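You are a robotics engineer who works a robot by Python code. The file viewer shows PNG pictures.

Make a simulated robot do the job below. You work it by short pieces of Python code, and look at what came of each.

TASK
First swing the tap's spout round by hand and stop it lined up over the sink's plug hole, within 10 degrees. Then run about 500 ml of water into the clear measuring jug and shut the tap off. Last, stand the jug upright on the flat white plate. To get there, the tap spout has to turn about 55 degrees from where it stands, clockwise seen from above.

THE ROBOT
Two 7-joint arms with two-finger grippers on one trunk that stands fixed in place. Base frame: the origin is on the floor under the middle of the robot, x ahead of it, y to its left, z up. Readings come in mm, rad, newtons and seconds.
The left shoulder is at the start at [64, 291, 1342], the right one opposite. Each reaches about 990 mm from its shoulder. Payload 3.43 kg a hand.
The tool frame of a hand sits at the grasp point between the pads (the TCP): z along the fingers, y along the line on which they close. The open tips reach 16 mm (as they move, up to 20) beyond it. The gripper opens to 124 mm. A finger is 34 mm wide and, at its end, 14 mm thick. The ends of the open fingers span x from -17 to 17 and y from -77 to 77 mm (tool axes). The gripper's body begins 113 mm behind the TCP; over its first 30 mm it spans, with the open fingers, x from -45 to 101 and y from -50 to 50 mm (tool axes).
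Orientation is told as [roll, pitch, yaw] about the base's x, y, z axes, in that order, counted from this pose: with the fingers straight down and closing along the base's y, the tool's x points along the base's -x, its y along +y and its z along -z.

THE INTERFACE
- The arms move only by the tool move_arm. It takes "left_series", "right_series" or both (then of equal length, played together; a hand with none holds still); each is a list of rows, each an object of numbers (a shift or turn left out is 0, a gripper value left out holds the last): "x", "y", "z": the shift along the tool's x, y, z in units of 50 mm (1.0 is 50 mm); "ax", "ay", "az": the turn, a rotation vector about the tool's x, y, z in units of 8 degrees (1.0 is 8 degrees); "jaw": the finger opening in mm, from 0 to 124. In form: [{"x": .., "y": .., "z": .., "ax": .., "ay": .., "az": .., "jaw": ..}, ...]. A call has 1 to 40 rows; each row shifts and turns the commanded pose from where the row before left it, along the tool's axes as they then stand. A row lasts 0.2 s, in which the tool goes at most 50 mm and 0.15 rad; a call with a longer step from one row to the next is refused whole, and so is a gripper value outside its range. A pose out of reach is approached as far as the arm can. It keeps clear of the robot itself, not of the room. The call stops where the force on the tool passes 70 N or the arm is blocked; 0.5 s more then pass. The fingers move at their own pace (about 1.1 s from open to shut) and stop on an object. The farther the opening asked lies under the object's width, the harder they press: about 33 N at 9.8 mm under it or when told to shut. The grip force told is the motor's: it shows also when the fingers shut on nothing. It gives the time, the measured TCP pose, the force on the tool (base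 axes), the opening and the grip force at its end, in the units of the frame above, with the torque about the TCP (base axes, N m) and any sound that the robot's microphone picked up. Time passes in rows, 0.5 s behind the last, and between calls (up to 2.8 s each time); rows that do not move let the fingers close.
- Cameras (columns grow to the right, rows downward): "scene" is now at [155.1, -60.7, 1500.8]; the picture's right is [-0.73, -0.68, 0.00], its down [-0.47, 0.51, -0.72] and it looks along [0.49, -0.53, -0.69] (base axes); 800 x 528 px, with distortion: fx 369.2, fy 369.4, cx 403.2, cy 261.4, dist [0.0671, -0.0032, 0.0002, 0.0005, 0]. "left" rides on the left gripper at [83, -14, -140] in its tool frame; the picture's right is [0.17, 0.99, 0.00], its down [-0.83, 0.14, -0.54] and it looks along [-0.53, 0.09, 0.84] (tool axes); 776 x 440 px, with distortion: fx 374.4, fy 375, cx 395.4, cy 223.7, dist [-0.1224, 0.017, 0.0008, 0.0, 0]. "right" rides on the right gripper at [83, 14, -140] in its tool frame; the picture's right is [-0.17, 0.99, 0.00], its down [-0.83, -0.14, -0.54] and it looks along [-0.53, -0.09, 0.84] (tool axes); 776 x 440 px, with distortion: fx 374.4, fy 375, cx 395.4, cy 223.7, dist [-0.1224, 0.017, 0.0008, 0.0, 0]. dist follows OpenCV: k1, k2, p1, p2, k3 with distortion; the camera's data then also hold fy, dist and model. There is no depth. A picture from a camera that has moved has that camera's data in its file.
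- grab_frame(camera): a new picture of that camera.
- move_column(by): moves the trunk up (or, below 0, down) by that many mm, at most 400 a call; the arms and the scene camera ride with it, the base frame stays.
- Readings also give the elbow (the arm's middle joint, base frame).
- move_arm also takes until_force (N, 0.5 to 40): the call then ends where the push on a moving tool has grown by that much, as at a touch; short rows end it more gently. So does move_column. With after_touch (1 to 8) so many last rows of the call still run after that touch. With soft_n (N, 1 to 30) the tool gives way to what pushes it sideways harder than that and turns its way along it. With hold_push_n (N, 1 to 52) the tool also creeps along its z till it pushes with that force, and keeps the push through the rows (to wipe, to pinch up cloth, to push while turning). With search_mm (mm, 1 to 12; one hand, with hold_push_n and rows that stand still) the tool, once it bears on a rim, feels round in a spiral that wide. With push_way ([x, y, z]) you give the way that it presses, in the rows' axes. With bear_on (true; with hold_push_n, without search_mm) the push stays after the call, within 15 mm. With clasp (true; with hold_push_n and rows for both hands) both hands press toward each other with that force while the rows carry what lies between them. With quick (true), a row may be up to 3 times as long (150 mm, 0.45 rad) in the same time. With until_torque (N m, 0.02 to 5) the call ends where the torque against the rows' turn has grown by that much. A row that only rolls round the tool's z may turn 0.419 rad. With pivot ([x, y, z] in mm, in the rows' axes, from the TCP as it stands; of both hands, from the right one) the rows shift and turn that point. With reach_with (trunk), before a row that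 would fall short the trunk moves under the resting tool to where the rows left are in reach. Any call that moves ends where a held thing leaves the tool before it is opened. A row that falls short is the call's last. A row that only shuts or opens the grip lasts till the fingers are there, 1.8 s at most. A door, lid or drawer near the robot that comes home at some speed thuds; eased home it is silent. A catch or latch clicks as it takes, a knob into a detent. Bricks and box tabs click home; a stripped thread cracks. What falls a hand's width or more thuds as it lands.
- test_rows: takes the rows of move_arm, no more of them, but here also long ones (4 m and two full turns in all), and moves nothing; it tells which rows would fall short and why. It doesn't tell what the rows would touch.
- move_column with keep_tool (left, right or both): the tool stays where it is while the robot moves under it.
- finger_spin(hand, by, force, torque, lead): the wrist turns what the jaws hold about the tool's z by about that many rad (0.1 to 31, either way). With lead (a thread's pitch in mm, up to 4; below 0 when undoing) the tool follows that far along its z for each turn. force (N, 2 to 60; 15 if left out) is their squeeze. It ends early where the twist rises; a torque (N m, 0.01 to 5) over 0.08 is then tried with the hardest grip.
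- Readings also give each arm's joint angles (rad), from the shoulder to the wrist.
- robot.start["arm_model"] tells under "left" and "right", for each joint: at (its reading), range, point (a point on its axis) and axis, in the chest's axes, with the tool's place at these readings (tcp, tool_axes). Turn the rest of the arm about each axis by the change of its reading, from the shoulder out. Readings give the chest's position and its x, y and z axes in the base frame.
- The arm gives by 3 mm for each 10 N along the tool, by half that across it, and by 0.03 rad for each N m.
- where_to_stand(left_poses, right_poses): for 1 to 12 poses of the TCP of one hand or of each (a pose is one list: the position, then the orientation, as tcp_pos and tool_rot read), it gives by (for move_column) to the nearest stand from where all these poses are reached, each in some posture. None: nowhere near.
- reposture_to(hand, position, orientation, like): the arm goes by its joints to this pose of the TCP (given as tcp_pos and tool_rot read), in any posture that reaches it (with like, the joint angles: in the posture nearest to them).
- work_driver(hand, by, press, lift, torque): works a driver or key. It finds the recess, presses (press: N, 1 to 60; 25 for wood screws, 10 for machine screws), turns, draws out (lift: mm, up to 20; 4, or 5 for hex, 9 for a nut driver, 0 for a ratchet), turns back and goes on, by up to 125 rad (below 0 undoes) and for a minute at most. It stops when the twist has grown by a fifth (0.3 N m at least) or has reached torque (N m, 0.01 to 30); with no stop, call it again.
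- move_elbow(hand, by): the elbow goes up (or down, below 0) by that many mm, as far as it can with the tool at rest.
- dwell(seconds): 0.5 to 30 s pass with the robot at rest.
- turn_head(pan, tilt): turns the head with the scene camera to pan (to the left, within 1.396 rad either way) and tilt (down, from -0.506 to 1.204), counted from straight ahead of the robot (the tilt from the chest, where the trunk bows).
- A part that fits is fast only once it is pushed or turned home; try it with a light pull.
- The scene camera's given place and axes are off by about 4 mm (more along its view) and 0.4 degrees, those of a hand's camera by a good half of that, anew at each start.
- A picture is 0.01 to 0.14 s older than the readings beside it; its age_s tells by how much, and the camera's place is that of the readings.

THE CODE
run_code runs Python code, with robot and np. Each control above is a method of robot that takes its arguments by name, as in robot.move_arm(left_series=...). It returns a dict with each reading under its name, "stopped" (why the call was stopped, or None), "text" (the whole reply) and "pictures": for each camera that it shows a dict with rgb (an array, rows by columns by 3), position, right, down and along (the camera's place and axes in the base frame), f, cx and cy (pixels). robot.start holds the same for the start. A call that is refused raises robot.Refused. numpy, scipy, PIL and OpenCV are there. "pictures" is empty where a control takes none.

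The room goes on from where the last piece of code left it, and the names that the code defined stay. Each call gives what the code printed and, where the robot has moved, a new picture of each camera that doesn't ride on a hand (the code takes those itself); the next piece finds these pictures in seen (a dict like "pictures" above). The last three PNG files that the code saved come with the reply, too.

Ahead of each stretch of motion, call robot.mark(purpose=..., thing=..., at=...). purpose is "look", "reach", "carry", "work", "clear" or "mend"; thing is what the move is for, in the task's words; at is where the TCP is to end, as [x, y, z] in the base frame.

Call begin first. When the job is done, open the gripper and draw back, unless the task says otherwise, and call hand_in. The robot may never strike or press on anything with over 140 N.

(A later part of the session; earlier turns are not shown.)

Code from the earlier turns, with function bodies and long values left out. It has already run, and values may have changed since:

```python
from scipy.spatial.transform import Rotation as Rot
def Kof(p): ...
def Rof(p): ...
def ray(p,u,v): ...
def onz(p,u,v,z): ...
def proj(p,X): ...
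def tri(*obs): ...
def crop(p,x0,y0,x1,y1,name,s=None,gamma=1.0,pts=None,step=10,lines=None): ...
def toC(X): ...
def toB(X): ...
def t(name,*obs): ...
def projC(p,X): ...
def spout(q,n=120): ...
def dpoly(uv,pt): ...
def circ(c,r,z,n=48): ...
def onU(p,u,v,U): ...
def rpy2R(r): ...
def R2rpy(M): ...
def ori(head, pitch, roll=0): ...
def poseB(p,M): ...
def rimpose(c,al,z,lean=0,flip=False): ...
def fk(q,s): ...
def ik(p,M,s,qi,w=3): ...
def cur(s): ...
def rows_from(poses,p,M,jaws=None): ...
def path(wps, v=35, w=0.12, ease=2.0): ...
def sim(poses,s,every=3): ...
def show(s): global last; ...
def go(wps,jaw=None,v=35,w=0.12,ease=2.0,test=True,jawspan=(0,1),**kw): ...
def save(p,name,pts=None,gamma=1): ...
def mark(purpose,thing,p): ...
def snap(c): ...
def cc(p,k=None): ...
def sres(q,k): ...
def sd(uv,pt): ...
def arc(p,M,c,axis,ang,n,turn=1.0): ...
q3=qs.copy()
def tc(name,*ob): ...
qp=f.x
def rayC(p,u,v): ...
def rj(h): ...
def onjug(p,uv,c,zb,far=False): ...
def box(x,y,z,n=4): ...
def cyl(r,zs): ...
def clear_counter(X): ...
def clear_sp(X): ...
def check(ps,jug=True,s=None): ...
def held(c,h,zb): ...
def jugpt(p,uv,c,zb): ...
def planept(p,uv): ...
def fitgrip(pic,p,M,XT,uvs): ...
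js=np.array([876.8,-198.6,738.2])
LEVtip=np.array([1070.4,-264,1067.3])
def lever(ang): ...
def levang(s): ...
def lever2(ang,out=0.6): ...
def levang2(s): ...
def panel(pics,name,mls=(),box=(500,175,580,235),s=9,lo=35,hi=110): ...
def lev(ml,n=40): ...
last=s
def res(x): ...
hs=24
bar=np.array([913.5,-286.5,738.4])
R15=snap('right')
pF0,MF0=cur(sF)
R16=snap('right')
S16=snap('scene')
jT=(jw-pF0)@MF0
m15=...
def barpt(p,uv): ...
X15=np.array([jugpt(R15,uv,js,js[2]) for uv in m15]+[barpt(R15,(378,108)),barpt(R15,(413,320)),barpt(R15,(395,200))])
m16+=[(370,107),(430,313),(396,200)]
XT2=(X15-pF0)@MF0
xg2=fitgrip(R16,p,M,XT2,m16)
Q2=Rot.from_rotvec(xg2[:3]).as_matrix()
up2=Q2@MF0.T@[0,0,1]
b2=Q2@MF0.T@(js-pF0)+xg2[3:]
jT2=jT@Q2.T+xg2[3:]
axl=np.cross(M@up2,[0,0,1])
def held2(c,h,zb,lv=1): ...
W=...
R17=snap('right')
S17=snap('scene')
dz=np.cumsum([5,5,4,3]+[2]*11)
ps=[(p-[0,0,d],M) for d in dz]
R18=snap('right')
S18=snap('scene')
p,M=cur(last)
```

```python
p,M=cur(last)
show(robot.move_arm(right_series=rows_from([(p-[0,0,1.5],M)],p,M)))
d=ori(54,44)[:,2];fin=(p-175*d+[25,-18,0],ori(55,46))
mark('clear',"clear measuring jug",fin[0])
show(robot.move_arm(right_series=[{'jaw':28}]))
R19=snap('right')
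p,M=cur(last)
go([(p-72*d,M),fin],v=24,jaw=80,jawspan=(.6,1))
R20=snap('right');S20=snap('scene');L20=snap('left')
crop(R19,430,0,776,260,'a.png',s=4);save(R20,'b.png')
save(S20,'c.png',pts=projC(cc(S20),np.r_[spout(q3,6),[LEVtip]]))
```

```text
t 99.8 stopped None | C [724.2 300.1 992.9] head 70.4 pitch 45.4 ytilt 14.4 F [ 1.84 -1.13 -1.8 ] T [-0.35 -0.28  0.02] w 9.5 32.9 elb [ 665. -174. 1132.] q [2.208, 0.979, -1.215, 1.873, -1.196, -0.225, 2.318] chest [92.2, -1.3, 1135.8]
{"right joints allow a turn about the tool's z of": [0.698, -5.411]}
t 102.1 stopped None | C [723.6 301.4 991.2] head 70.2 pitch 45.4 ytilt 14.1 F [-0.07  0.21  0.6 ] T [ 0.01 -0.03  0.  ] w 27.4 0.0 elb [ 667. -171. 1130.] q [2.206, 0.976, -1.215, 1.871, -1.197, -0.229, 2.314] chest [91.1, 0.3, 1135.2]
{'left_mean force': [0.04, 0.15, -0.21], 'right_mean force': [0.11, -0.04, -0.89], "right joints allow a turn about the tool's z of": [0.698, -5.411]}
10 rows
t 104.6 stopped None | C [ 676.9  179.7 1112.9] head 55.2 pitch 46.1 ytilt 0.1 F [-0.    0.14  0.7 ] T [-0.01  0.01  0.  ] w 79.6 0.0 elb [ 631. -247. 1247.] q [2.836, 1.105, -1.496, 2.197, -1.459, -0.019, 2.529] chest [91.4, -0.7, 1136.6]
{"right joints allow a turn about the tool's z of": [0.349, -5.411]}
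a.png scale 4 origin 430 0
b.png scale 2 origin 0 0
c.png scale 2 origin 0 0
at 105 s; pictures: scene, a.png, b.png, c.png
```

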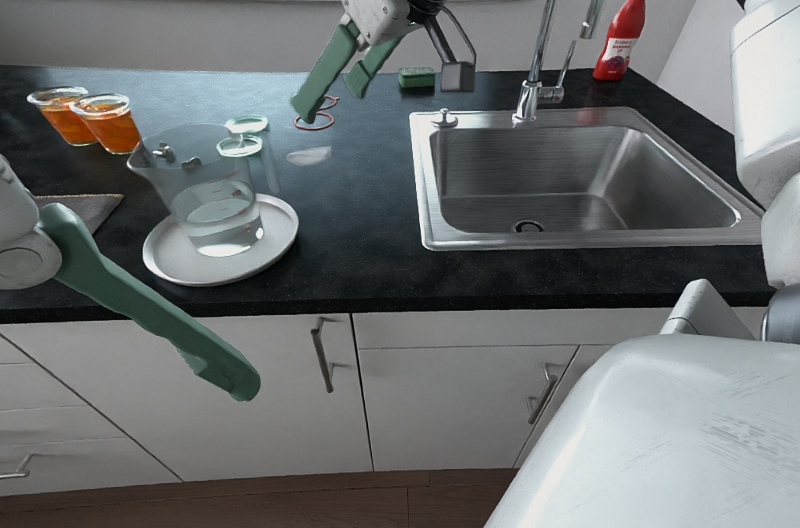

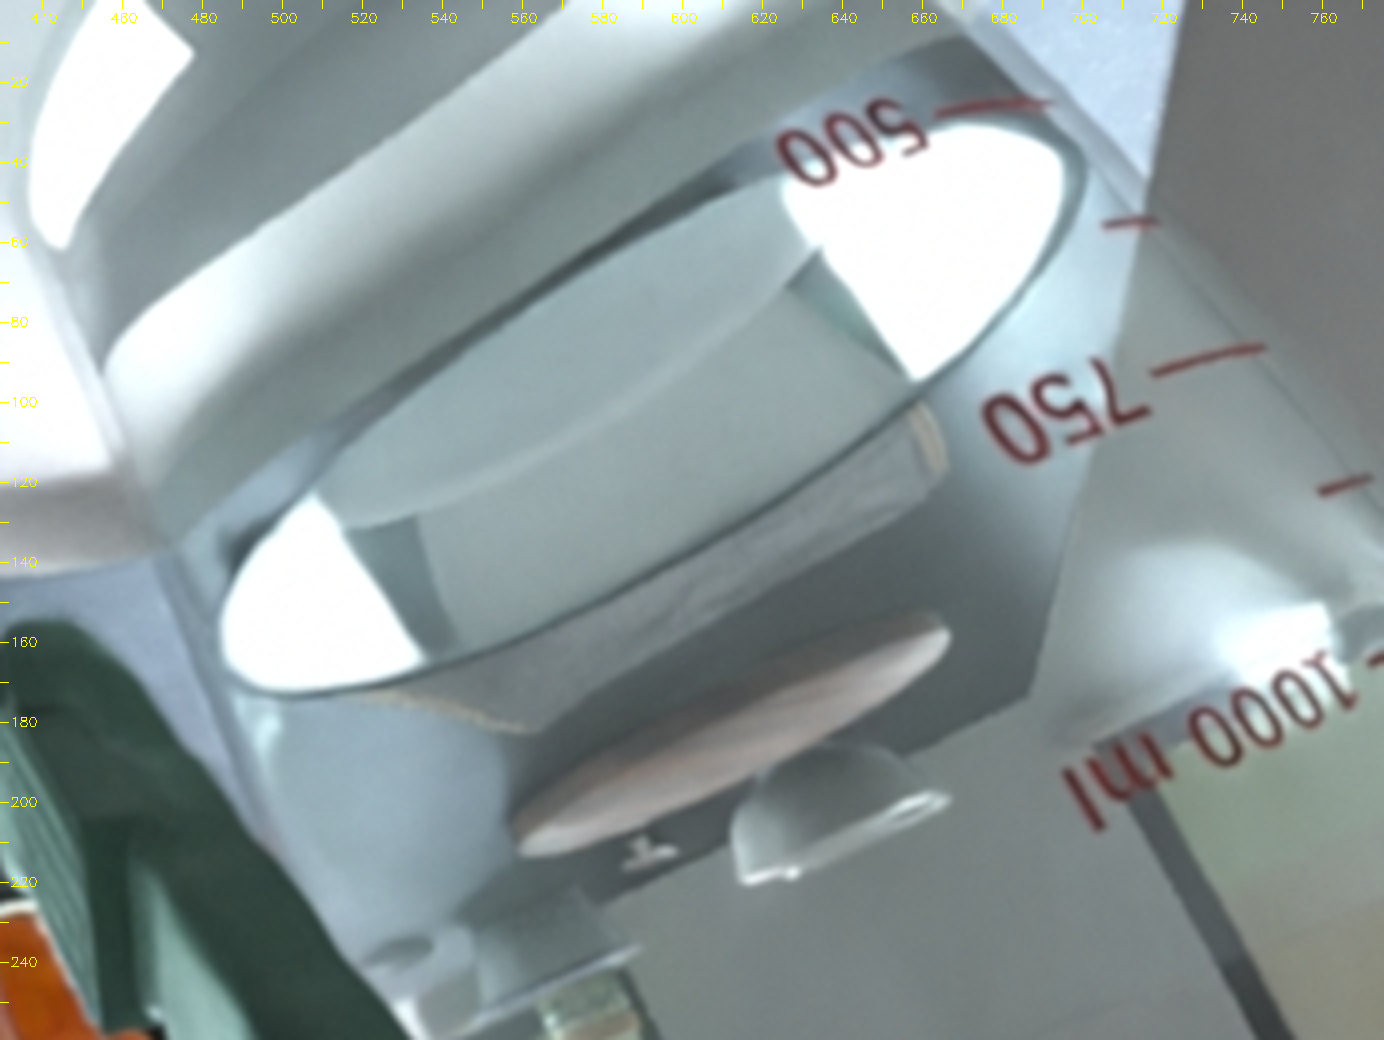

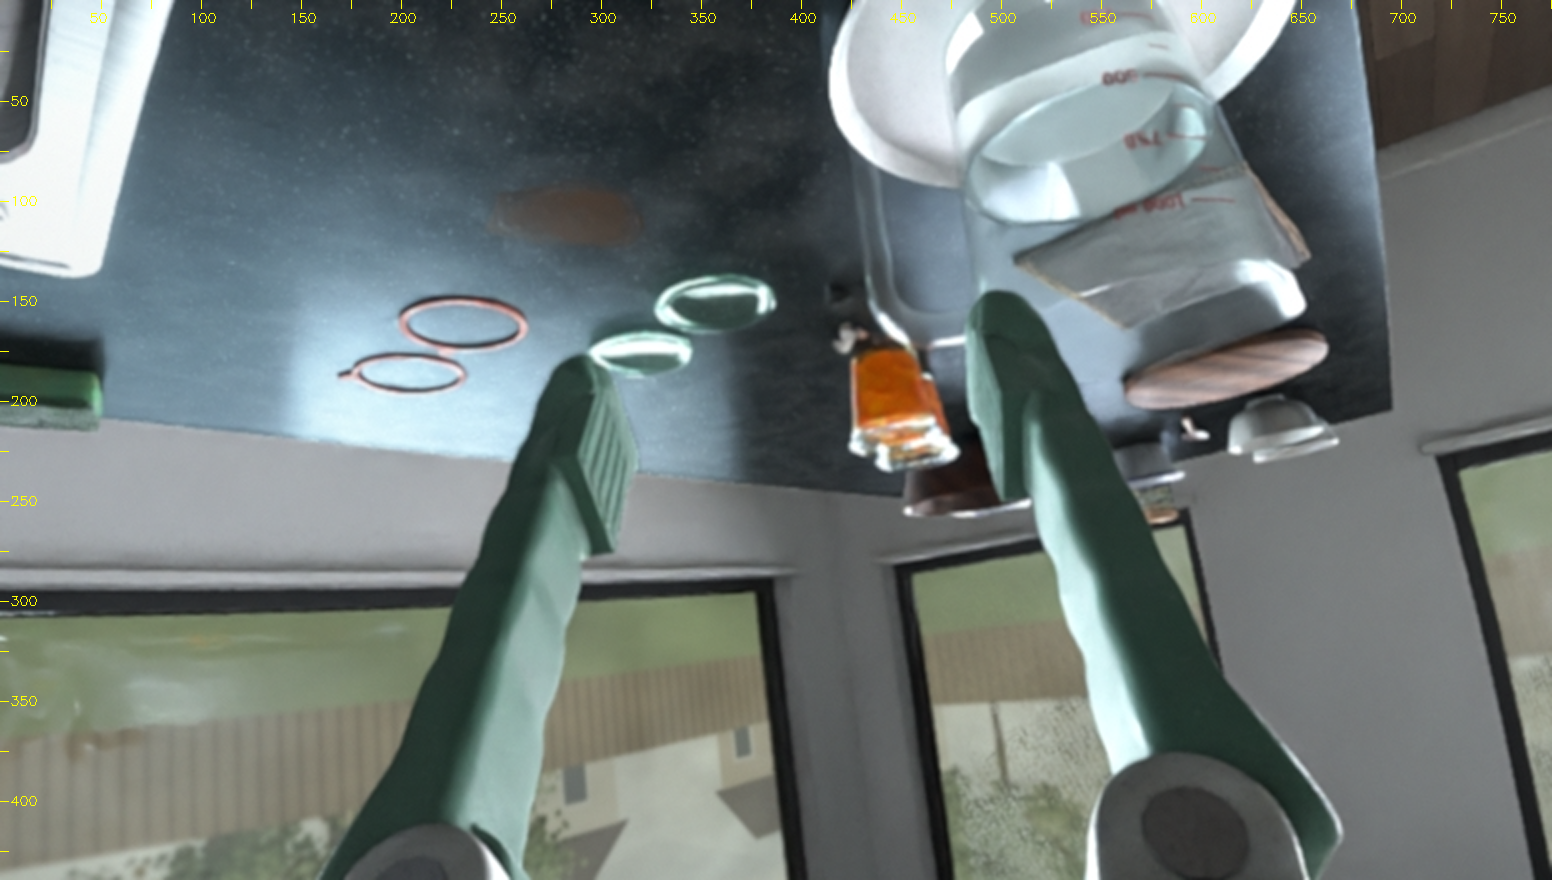

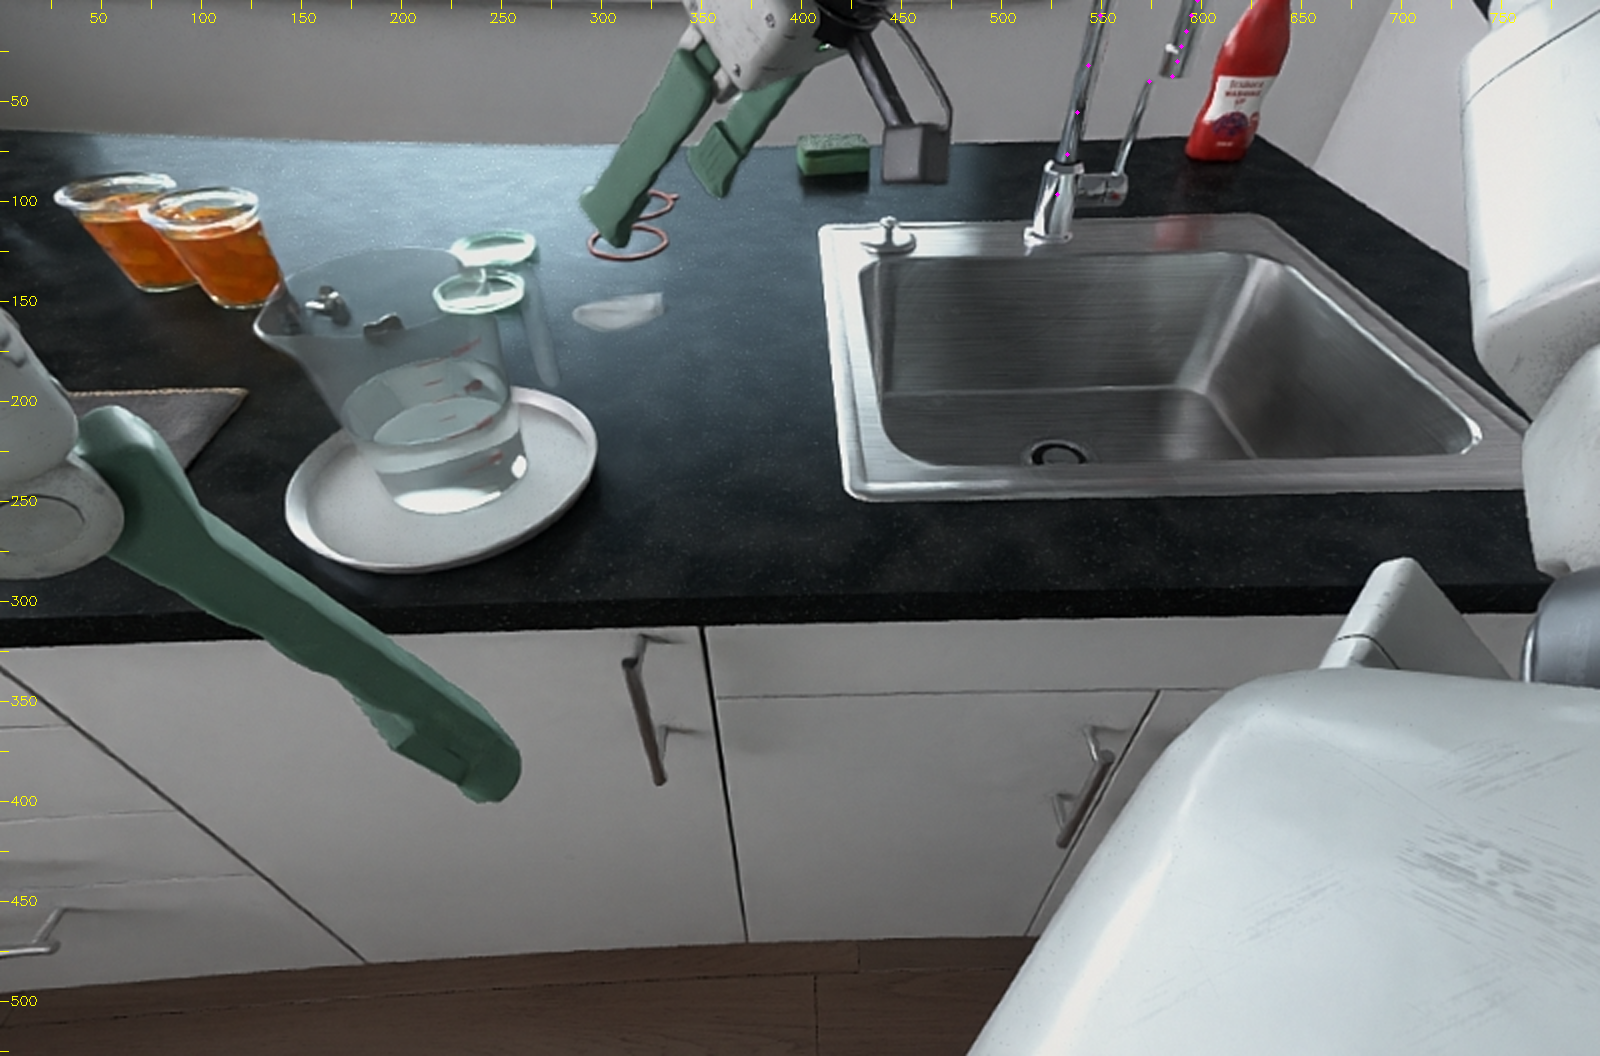

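Request:
hand_in()

```text
Handed in.
```

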